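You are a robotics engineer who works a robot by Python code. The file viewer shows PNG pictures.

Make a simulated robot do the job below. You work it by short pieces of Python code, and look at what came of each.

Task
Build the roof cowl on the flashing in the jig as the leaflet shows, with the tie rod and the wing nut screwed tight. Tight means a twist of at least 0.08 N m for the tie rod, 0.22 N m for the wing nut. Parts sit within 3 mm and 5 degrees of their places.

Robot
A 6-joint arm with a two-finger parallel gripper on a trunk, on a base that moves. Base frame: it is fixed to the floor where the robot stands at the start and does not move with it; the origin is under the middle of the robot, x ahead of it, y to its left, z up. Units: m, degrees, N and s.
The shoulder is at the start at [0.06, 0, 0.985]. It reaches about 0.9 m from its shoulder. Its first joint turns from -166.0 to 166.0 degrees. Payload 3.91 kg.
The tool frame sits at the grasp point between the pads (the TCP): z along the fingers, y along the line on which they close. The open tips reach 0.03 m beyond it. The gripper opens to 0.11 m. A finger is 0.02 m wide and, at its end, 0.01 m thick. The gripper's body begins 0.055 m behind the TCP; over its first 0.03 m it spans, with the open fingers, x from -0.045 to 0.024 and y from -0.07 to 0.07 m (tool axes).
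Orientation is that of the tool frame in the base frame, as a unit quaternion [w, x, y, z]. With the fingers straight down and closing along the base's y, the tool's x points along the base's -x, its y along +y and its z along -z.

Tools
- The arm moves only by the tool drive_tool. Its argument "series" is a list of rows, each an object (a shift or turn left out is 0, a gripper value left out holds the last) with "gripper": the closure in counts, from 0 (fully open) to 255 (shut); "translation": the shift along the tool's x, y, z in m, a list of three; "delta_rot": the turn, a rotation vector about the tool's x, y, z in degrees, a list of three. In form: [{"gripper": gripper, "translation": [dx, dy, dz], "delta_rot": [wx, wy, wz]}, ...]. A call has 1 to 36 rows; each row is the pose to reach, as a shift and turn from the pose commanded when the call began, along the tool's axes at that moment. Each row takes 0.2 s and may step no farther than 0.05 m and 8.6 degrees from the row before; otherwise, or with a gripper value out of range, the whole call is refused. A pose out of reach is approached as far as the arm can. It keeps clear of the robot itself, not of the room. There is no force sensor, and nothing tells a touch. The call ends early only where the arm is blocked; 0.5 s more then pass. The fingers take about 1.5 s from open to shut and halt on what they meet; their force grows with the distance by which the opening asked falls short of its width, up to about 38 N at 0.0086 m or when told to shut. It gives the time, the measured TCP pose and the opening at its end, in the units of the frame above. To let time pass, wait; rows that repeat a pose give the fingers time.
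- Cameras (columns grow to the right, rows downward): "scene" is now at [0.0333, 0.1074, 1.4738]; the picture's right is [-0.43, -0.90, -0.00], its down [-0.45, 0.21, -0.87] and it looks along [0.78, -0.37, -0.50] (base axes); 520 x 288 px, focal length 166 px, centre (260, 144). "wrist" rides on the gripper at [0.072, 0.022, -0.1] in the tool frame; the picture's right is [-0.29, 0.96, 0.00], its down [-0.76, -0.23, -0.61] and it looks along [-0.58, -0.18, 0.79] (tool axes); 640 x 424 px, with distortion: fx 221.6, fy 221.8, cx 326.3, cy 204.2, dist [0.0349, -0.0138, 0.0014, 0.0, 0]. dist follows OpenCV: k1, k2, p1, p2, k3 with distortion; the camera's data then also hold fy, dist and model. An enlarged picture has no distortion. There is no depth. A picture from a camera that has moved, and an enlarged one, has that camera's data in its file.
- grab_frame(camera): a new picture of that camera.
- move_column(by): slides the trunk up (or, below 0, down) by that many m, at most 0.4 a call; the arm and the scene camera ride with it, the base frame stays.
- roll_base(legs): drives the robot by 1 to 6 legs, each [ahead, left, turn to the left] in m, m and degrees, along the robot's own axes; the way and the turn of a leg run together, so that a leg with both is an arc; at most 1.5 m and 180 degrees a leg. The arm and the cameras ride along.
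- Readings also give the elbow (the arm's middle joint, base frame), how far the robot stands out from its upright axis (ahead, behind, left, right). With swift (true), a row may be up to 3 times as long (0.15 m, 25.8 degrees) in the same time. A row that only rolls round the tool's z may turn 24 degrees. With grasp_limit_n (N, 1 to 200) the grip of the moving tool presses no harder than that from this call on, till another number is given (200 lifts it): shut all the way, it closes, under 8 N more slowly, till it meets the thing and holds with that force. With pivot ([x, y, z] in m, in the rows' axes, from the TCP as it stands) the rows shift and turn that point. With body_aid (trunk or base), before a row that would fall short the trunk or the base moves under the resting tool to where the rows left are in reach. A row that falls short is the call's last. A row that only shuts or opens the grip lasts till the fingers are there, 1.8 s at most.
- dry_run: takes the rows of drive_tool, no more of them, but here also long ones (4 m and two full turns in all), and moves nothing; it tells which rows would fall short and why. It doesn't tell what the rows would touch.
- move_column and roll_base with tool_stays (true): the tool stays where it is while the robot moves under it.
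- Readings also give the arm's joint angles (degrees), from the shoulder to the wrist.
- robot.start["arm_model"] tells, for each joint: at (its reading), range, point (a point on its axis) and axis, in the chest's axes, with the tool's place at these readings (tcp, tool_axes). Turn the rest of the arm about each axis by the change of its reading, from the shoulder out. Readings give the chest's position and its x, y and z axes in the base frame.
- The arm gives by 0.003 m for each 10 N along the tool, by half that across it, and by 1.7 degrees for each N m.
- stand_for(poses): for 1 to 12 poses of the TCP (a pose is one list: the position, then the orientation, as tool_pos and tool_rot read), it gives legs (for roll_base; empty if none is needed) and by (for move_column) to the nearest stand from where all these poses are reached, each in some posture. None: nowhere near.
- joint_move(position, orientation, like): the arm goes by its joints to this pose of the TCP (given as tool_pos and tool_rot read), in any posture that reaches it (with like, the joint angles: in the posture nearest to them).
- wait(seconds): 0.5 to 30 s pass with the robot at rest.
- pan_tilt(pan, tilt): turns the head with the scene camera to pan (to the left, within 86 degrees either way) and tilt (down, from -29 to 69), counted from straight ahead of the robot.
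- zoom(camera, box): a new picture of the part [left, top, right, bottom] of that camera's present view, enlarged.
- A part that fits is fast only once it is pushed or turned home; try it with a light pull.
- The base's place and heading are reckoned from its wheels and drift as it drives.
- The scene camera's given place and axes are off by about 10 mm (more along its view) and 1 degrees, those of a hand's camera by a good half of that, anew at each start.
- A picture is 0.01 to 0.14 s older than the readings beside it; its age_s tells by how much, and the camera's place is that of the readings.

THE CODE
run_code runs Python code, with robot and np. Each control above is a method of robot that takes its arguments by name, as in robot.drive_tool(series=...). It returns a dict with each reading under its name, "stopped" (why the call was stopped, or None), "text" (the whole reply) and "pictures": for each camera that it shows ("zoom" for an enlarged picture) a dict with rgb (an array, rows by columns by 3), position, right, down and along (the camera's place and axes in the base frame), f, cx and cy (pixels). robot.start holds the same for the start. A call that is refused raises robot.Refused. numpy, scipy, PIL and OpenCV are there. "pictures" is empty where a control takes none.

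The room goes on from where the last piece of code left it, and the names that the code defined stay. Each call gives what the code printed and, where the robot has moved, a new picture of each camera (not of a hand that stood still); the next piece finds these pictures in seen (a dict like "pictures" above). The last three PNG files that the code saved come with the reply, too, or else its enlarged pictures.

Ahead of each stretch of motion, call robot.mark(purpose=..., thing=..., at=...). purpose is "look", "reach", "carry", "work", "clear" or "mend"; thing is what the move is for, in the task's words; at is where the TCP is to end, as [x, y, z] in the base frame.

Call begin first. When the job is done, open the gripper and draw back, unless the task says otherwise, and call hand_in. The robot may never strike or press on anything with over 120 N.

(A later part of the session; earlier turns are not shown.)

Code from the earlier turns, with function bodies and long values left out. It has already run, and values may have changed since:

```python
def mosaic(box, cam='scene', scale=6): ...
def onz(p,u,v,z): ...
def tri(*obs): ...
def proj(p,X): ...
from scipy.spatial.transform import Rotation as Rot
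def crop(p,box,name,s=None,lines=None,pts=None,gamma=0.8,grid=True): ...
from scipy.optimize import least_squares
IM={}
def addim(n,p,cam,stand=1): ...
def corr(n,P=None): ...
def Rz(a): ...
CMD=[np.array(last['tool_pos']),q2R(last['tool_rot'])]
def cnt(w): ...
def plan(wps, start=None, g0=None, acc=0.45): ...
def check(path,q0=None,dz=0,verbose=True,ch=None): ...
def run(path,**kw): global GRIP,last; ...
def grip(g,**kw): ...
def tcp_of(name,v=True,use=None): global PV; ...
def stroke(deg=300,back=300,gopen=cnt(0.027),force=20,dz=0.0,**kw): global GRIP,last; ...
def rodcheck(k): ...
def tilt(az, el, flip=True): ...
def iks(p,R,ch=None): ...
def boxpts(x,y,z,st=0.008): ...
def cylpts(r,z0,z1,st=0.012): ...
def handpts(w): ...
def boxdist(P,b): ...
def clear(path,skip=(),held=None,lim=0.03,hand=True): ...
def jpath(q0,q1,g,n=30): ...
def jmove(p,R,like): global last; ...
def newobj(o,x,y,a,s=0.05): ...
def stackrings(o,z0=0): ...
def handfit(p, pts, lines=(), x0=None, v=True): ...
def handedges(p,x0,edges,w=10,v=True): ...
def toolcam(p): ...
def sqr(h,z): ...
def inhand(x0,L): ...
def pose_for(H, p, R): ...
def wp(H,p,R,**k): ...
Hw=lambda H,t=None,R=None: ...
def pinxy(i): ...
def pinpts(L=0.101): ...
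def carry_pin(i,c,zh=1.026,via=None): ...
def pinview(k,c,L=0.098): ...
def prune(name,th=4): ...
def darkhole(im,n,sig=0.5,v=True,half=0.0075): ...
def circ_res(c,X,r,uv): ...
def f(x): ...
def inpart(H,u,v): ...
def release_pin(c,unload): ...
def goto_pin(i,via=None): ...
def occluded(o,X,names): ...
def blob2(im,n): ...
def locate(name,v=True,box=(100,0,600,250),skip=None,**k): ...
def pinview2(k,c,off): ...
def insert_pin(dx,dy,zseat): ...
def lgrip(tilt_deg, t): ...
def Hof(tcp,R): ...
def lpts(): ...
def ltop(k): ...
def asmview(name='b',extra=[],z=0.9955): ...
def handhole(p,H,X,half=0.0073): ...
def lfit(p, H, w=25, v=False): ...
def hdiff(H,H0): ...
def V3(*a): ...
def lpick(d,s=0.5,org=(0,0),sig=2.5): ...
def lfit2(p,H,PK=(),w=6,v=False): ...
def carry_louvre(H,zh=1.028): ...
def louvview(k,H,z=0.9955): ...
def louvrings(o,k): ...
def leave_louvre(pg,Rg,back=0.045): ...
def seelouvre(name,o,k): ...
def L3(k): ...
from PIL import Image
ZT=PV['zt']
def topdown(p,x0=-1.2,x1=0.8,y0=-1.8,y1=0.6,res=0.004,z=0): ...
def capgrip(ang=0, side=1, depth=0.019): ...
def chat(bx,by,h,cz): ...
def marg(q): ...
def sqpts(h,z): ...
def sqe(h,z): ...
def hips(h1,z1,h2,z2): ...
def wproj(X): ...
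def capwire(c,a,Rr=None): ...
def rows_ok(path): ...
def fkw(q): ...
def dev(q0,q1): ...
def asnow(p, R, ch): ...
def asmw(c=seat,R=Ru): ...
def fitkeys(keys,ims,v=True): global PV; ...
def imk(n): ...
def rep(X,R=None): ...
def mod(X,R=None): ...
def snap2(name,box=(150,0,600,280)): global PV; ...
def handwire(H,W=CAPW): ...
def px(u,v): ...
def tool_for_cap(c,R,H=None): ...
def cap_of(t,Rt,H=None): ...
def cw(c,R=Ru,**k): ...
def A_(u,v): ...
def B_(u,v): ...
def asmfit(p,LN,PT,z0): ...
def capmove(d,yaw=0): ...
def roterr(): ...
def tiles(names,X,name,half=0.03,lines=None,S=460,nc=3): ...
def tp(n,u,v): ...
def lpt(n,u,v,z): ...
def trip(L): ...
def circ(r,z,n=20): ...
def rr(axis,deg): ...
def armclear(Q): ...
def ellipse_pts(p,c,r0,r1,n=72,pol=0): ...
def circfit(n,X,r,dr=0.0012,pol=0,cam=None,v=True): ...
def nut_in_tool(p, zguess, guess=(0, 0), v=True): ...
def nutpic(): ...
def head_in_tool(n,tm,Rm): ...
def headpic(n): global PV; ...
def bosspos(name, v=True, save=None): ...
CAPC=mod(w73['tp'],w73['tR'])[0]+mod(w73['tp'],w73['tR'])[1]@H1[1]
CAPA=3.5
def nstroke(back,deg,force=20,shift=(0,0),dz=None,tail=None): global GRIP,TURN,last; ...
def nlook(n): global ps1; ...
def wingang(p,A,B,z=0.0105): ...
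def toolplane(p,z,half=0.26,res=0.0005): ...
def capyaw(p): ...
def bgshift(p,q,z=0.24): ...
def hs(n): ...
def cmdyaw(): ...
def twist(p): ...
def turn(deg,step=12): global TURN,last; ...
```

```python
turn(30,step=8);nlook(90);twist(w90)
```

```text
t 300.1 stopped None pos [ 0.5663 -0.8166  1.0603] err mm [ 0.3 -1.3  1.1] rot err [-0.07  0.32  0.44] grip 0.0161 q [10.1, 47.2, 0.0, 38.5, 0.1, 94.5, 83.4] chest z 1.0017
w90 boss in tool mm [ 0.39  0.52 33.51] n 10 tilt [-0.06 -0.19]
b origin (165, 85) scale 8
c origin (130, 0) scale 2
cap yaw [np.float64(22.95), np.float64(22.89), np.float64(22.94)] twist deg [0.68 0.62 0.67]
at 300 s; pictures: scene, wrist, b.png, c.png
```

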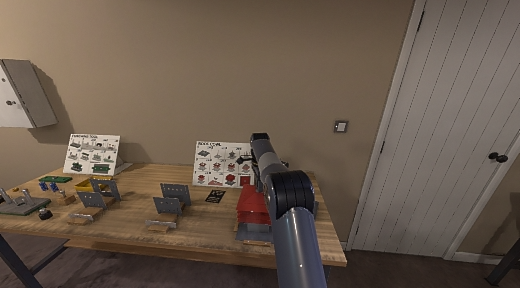

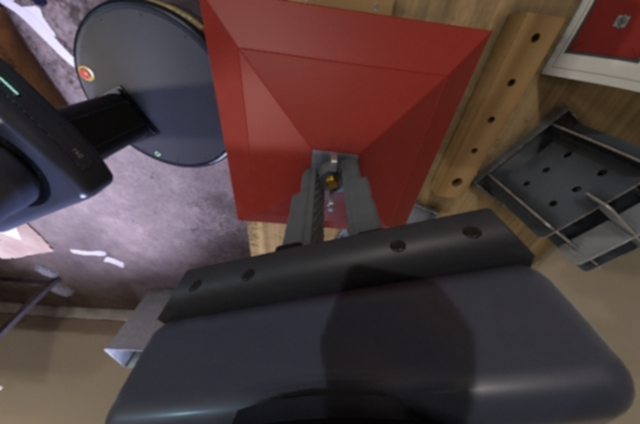

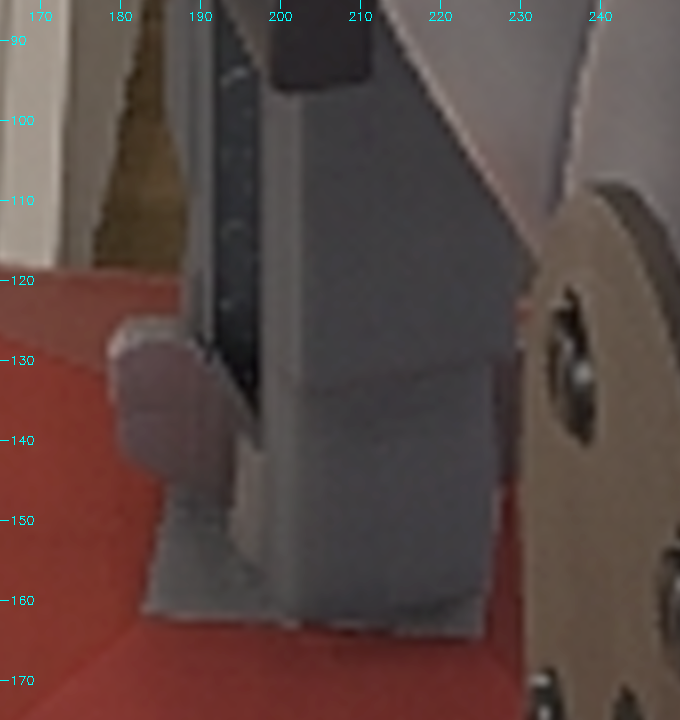

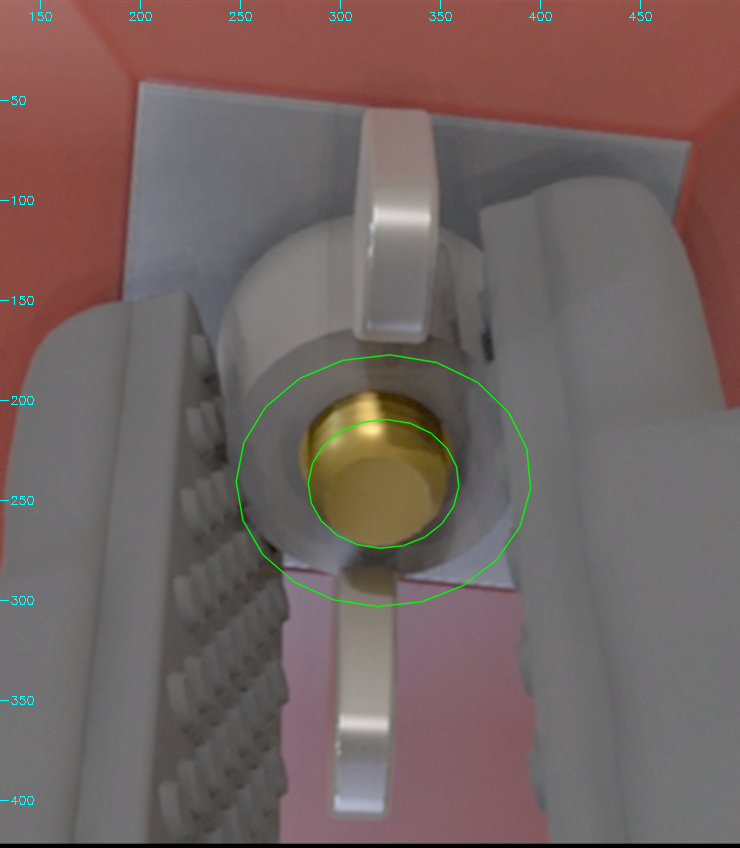

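```python
turn(35,step=9);nlook(91);twist(w91)
```

```text
t 301.4 stopped None pos [ 0.5653 -0.8156  1.0603] err mm [-0.7 -0.3  1.1] rot err [-0.24  0.1   0.57] grip 0.0168 q [10.0, 47.1, 0.0, 38.8, -0.1, 94.2, 118.6] chest z 1.0018
w91 boss in tool mm [ 0.25  0.54 33.59] n 10 tilt [-0.32 -0.03]
b origin (165, 85) scale 8
c origin (130, 0) scale 2
cap yaw [np.float64(78.01), np.float64(77.81), np.float64(77.93)] twist deg [0.74 0.54 0.66]
at 301 s; pictures: scene, wrist, b.png, c.png
```

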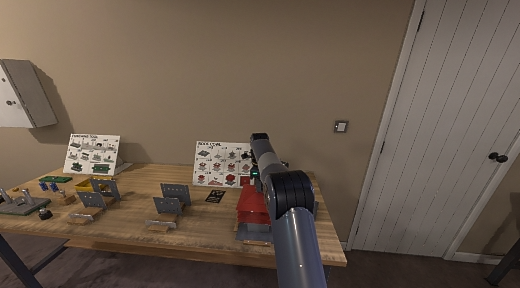

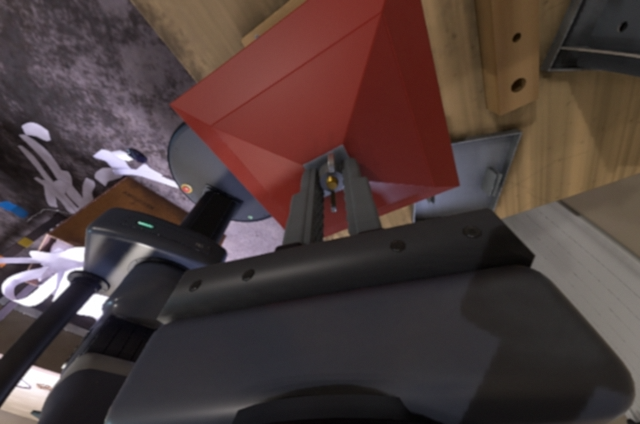

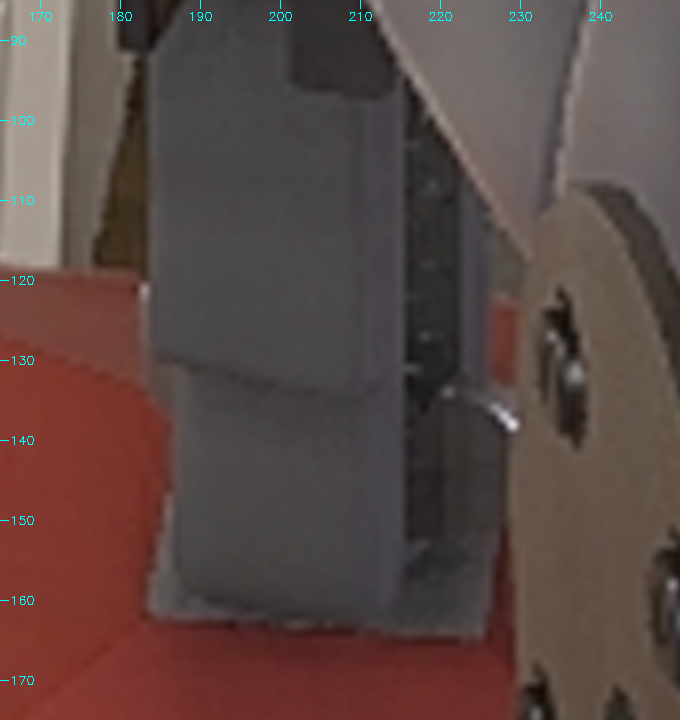

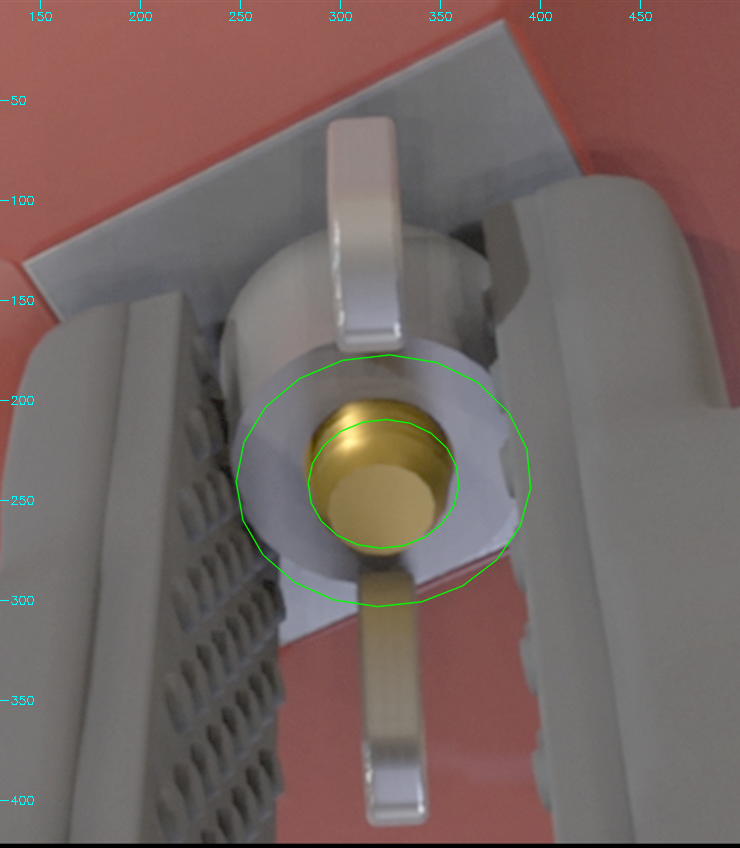

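```python
turn(40,step=9);nlook(92);twist(w92)
```

```text
t 302.7 stopped None pos [ 0.566  -0.8148  1.0603] err mm [0.  0.5 1.1] rot err [0.11 0.04 0.73] grip 0.0161 q [10.0, 47.1, 0.0, 38.6, 0.1, 94.3, 158.4] chest z 1.0018
w92 boss in tool mm [-0.3   0.22 34.34] n 12 tilt [-0.24 -0.12]
b origin (165, 85) scale 8
c origin (130, 0) scale 2
cap yaw [np.float64(38.18), np.float64(38.4), np.float64(38.18)] twist deg [0.91 1.13 0.91]
at 303 s; pictures: scene, wrist, b.png, c.png
```

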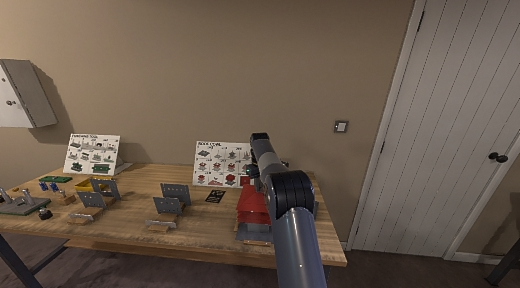

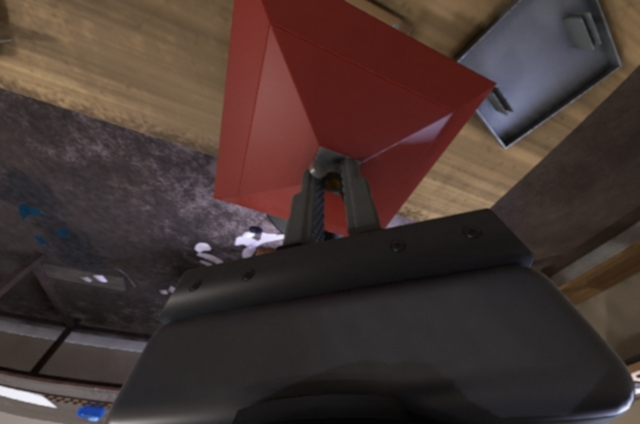

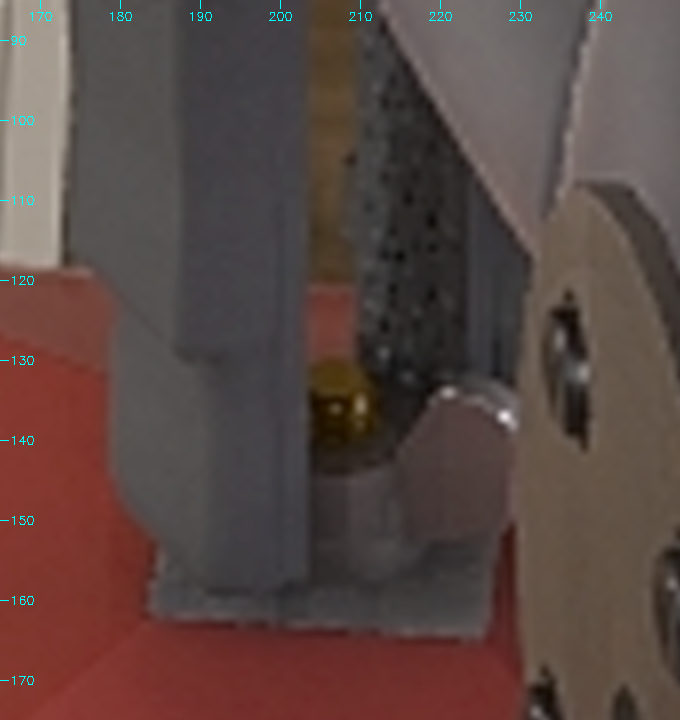

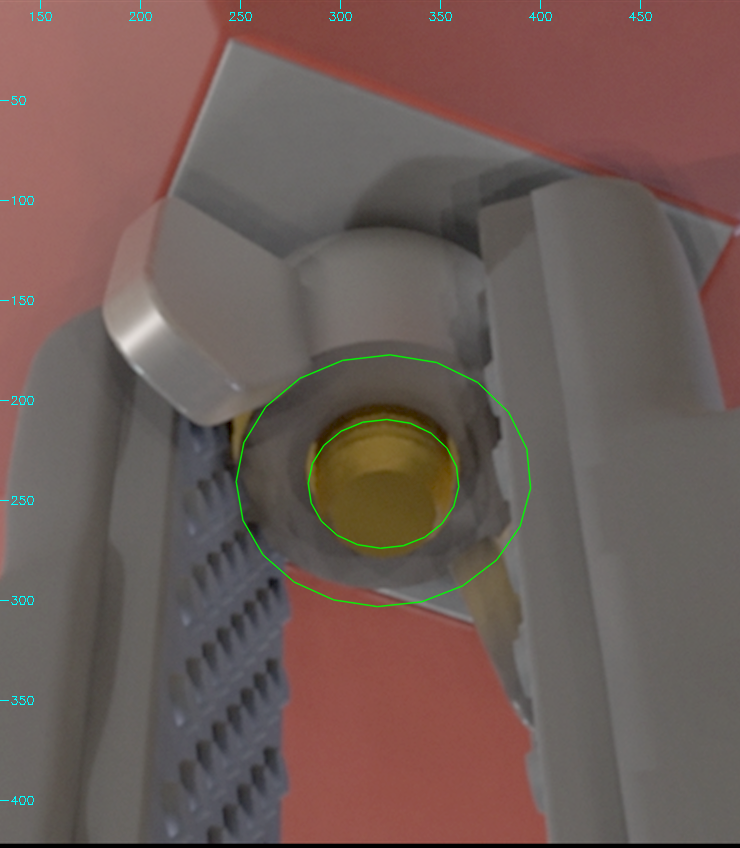

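```python
Pend=np.array([0.44,-1.0,1.14])
robot.mark(purpose='clear',thing='wing nut',at=[float(x) for x in Pend])
grip(cnt(0.06))
snap2('w93',(170,0,490,280));x=bgshift(w93,w92);print('twist released N m',abs(np.degrees(x[5]))/1.7);twist(w93)
crop(toolcam(w93),[700,750,1300,1350],'a',gamma=0.6,s=1.6)
path=plan([dict(p=CMD[0]+[0,0,0.06],v=0.15,b=0.02),dict(p=Pend,g=0)]);check(path);clear([(*mod(p,R),g) for p,R,g in path[2:]],lim=0.03)
run(path)
s30=mosaic([222,170,300,250]);s30['grp']='s28';addim('s30',s30,'s',2)
crop(corr('s30'),[0,0,468,480],'b',s=2.3)
crop(corr('s30'),[170,70,280,160],'c',s=10)
```

```text
t 303.6 stopped None pos [ 0.5668 -0.8156  1.0585] err mm [ 0.8 -0.3 -0.7] rot err [-0.08  0.21  0.01] grip 0.0596 q [10.1, 47.1, 0.0, 38.8, 0.0, 94.2, 158.8] chest z 1.0017
n 1111 floor 1002 move mm [ 0.4 -0.9 -1.8] rot [-0.01  0.11 -0.64] med 0.08
twist released N m 0.37538725191626443
cap yaw [np.float64(37.55), np.float64(37.53)] twist deg [0.28 0.26]
a origin (700, 750) scale 1.6
rows 9 bad [] end q [ 28.  18.   0.  69.   0.  93. 141.] max step [ 4.  7.  0. 11.  0.  5.  4.]
clearance {}
t 305.9 stopped None pos [ 0.4404 -0.9997  1.1413] err mm [0.4 0.3 1.3] rot err [ 0.15 -0.07  0.16] grip 0.1082 q [27.9, 18.3, 0.0, 68.6, 0.1, 93.2, 140.9] chest z 1.0018
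b origin (0, 0) scale 2.3
c origin (170, 70) scale 10
at 306 s; pictures: scene, wrist, a.png, b.png, c.png
```

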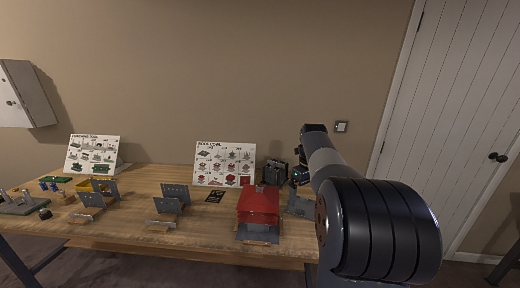

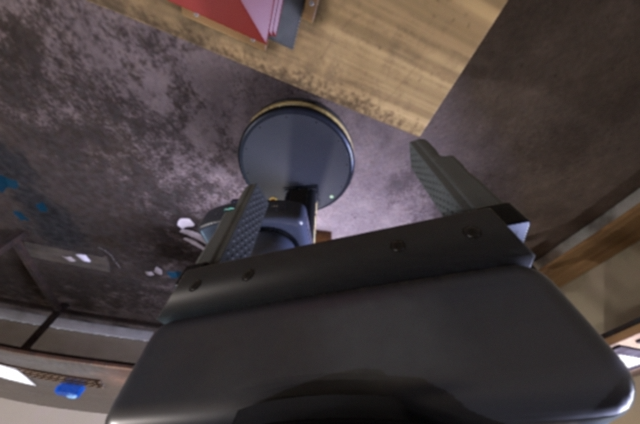

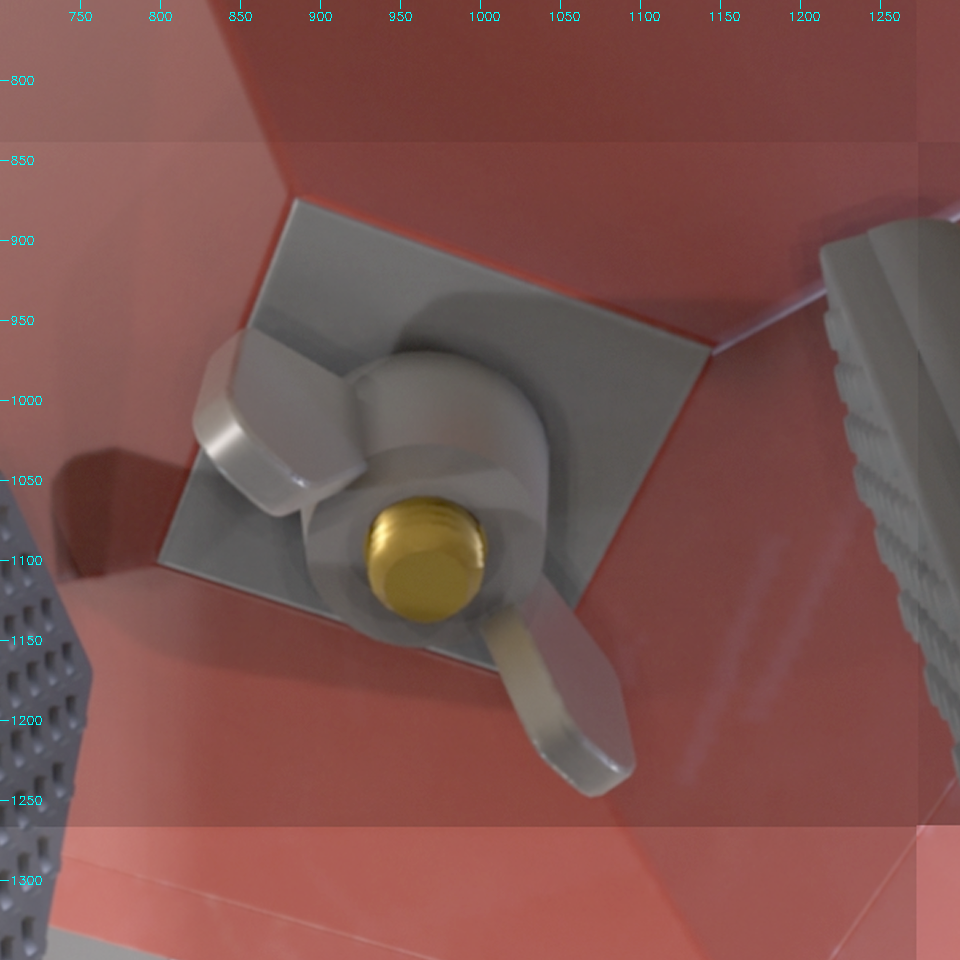

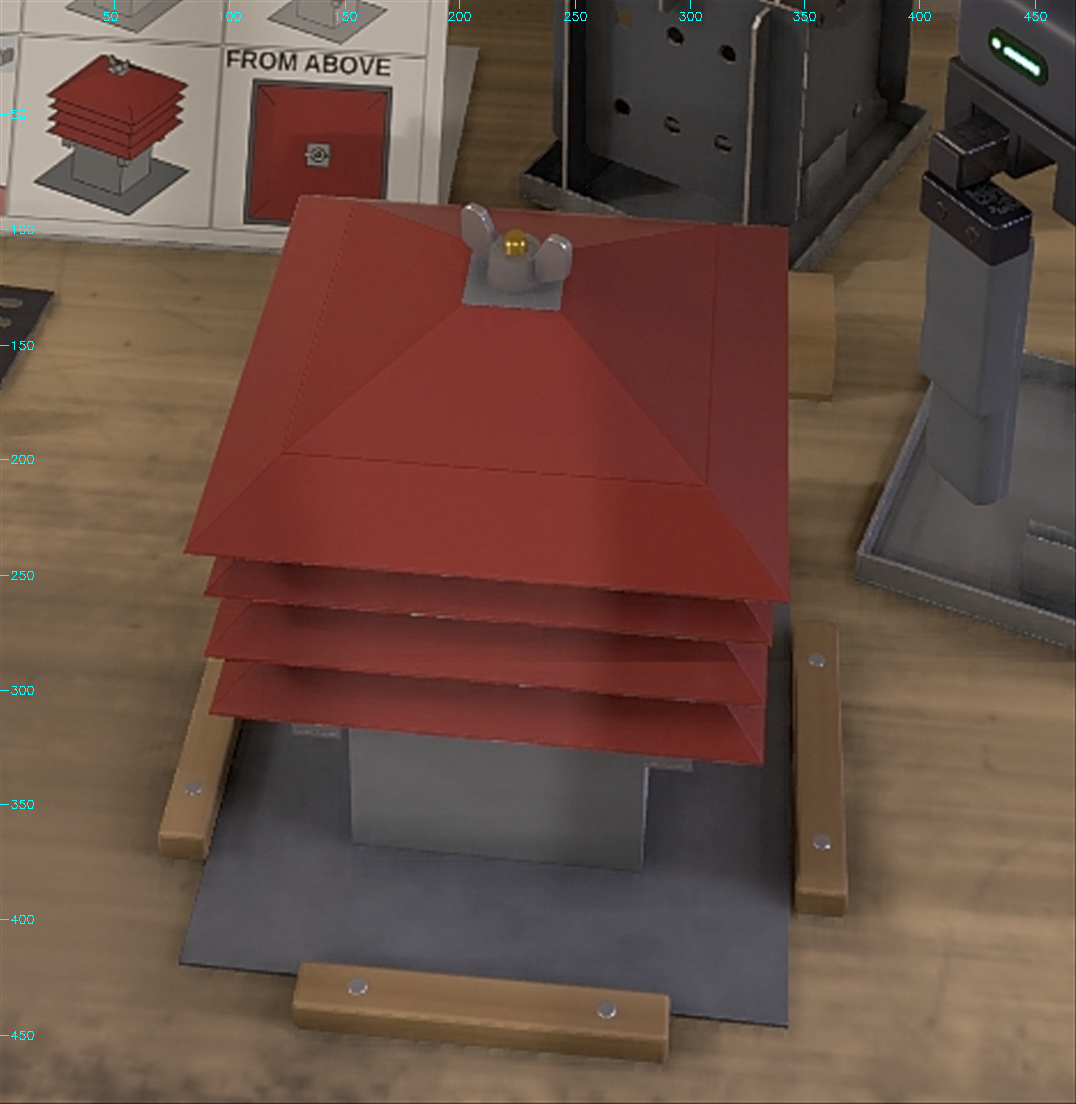

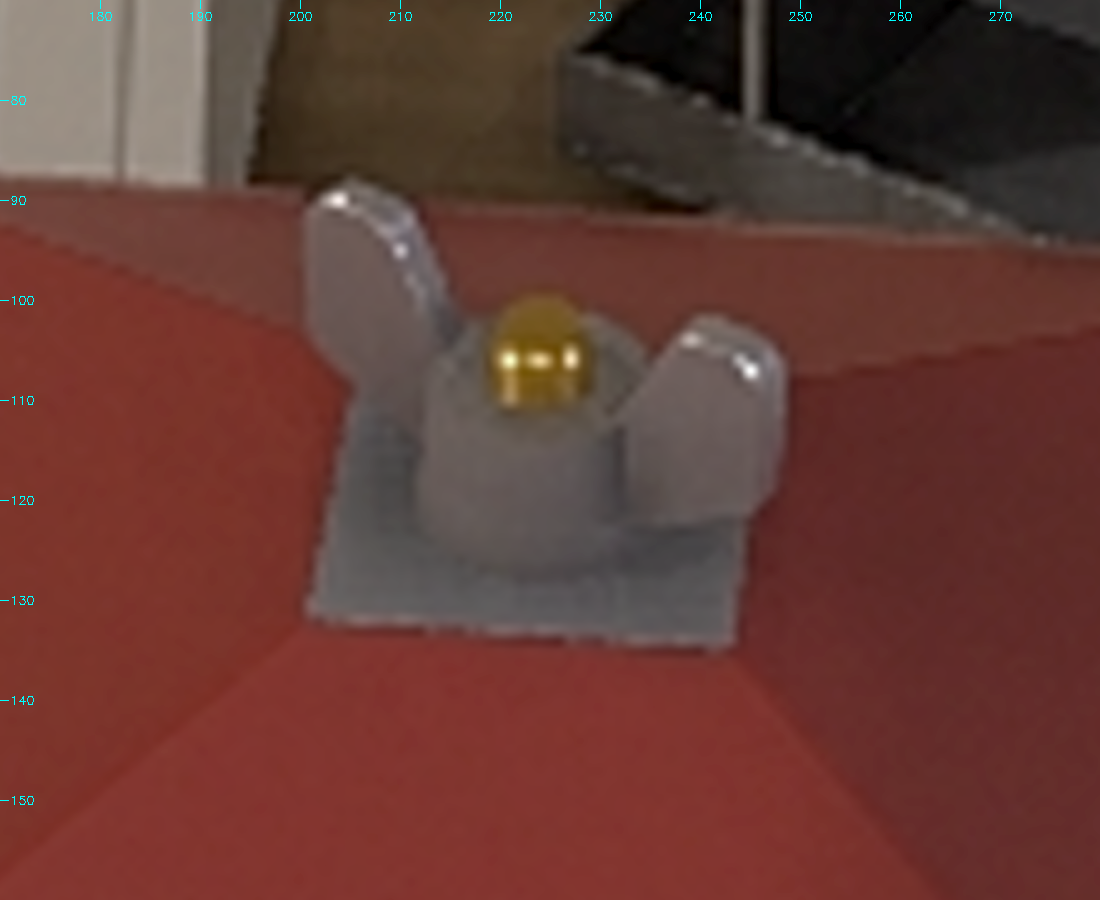

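```python
def pnp(cam,pts,H):
    def T(x): return Rot.from_rotvec(x[3:]).as_matrix()@H[0],H[1]+x[:3]
    f=lambda x:np.concatenate([proj(cam,T(x)[0]@X+T(x)[1])-uv for X,uv in pts]+[x[3:]/0.003])
    s=least_squares(f,np.zeros(6),x_scale=[1e-3]*3+[1e-2]*3);R,t=T(s.x);print('res',np.abs(s.fun).max().round(2))
    return {**cam,'position':R.T@(cam['position']-t),'right':R.T@cam['right'],'down':R.T@cam['down'],'along':R.T@cam['along']},(R,t)
tm,Rm=mod(w93['tp'],w93['tR']);Hg=(Rm.T@Rz(CAPA),Rm.T@(CAPC-tm));c=toolcam(w93)
C4=sqpts(0.016,0.044);U=[np.array([700+u/1.6,750+v/1.6]) for u,v in((296,199),(712,350),(158,563))]
pts=[(min(C4,key=lambda X:np.linalg.norm(proj(c,Hg[0]@X+Hg[1])-u)),u) for u in U]
cw_,_=pnp(c,pts,Hg)
P=lambda u,v:np.array([u/2.3,v/2.3])
pts=[(np.array([-.0918,.0918,.0035]),P(184,552)),(np.array([-.0918,-.0918,.0035]),P(788,602)),(np.array([.0918,-.0918,.004]),P(789,228)),(np.array([.0918,.0918,.004]),P(299,195)),(np.array([-.016,.016,.044]),np.array([200.6,131.5])),(np.array([-.016,-.016,.044]),np.array([243.6,134.6]))]
ch_,Hh=pnp(corr('s30'),pts,(Rz(CAPA),CAPC))
print('hub top',tri((cw_,700+424/1.6,750+547/1.6),(ch_,223.5,107.9)),'stud top',tri((cw_,700+426/1.6,750+581/1.6),(ch_,224.2,102.3)))
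# places relative to the flashing, in the same picture
fl=[onz(corr('s30'),*P(u,v),ZT+0.001) for u,v in((180,964),(788,1026))];d=fl[0]-fl[1];half=np.linalg.norm(d)/2;ang=np.degrees(np.arctan2(d[1],d[0]))-90
fc=(fl[0]+fl[1])/2+Rz(ang)@[half,0,0];print('flashing',fc,half,ang)
for n,z,h,a,b_ in(('cap',0.9825+0.0035,0.0918,(184,552),(788,602)),('L3',0.9645,0.0877,(204,595),(772,644)),('L2',0.9405,0.0877,(206,656),(767,707)),('L1',0.9165,0.0877,(209,714),(764,764))):
    A,B=onz(corr('s30'),*P(*a),z),onz(corr('s30'),*P(*b_),z);d=A-B;an=np.degrees(np.arctan2(d[1],d[0]))-90;cc=(A+B)/2+Rz(an)@[h,0,0];print(n,((cc-fc)[:2]*1000).round(1),round(an-ang,1),round(np.linalg.norm(d)/2,4))
now=mosaic([10,135,350,275],scale=4);Image.fromarray(now['rgb']).save('a.png')
Image.fromarray(IM['m0'][0]['rgb']).save('b.png')
```

```text
res 0.64
res 0.93
hub top (array([-0.0006,  0.0003,  0.0554]), [0.0002357415814899815, 0.00023574158148998036]) stud top (array([-0.0003,  0.    ,  0.0603]), [2.8358721242405028e-05, 2.835872124238318e-05])
flashing [ 0.5669 -0.8193  0.8199] 0.09956408640732974 3.5368277339305223
cap [1.5 0.2] 0.1 0.0918
L3 [2.3 0. ] -0.0 0.0879
L2 [1.2 0.1] -0.2 0.0879
L1 [1.3 0.5] 0.1 0.088
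at 306 s; pictures: a.png, b.png
```

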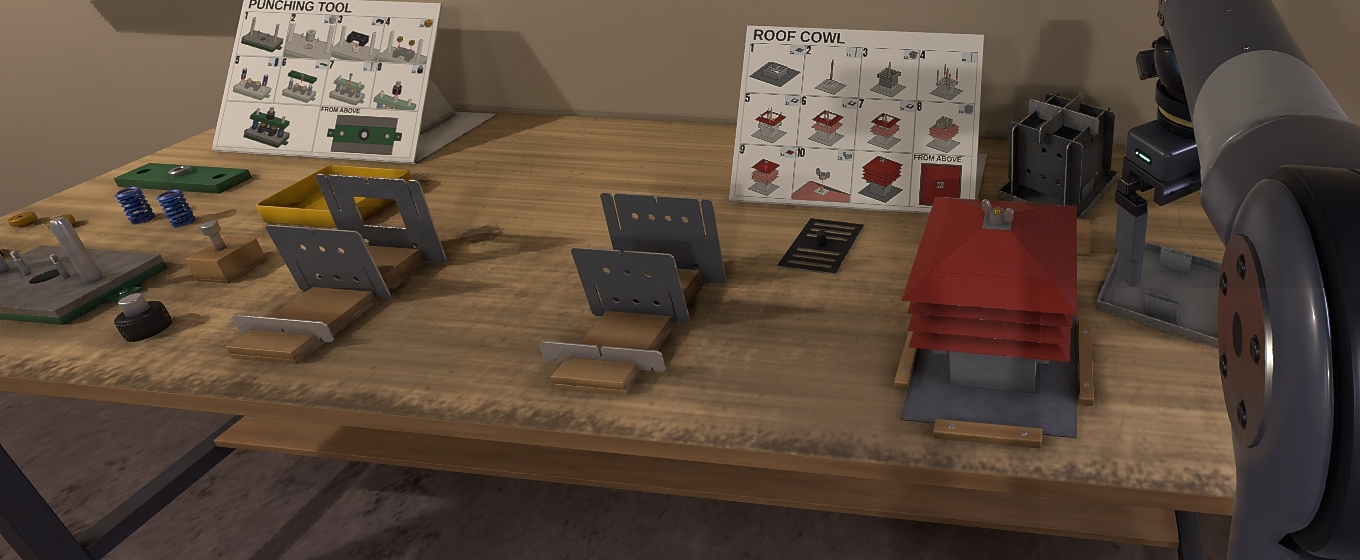

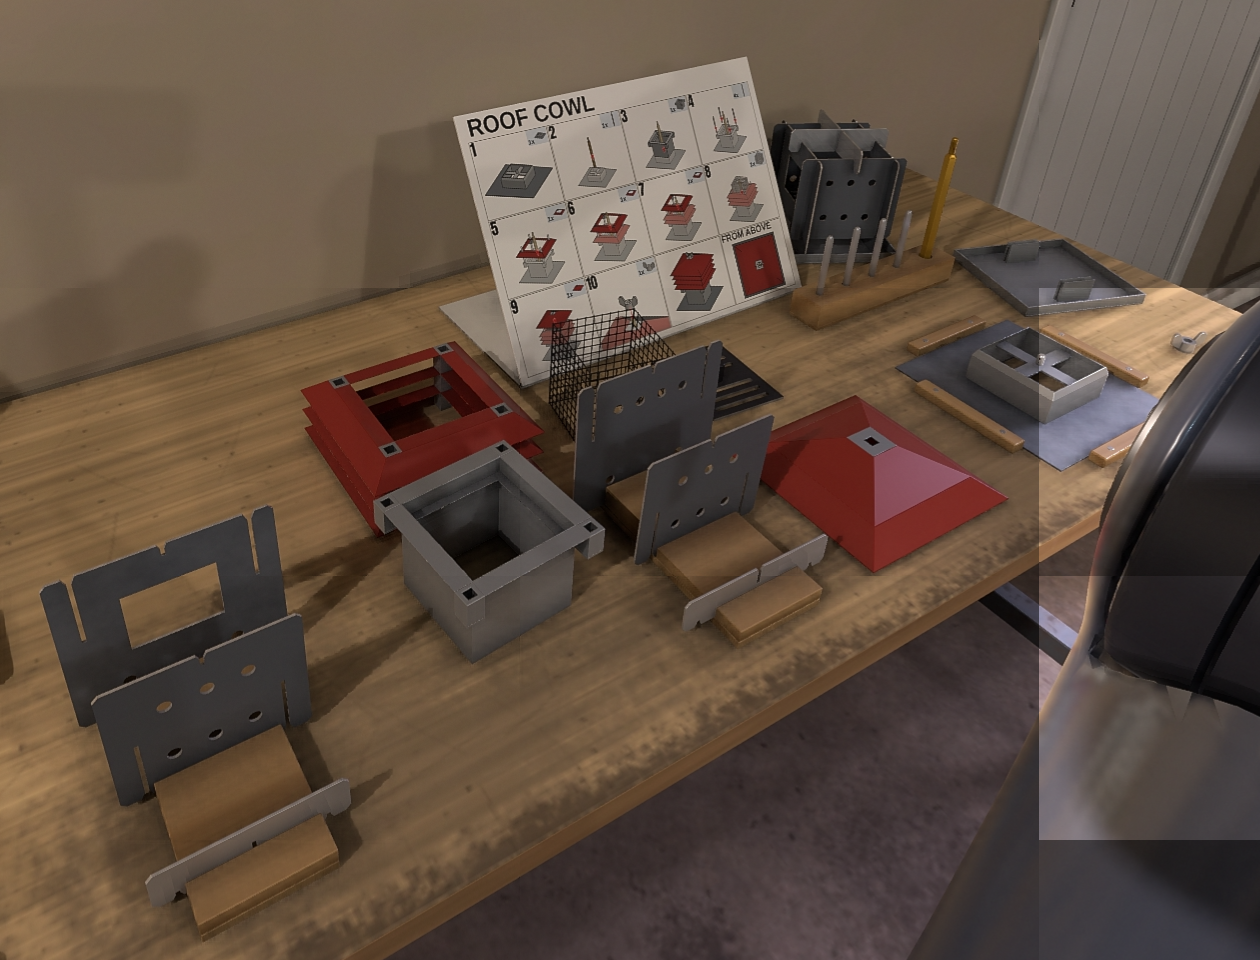

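Request:
hand_in()

```text
Handed in.
```

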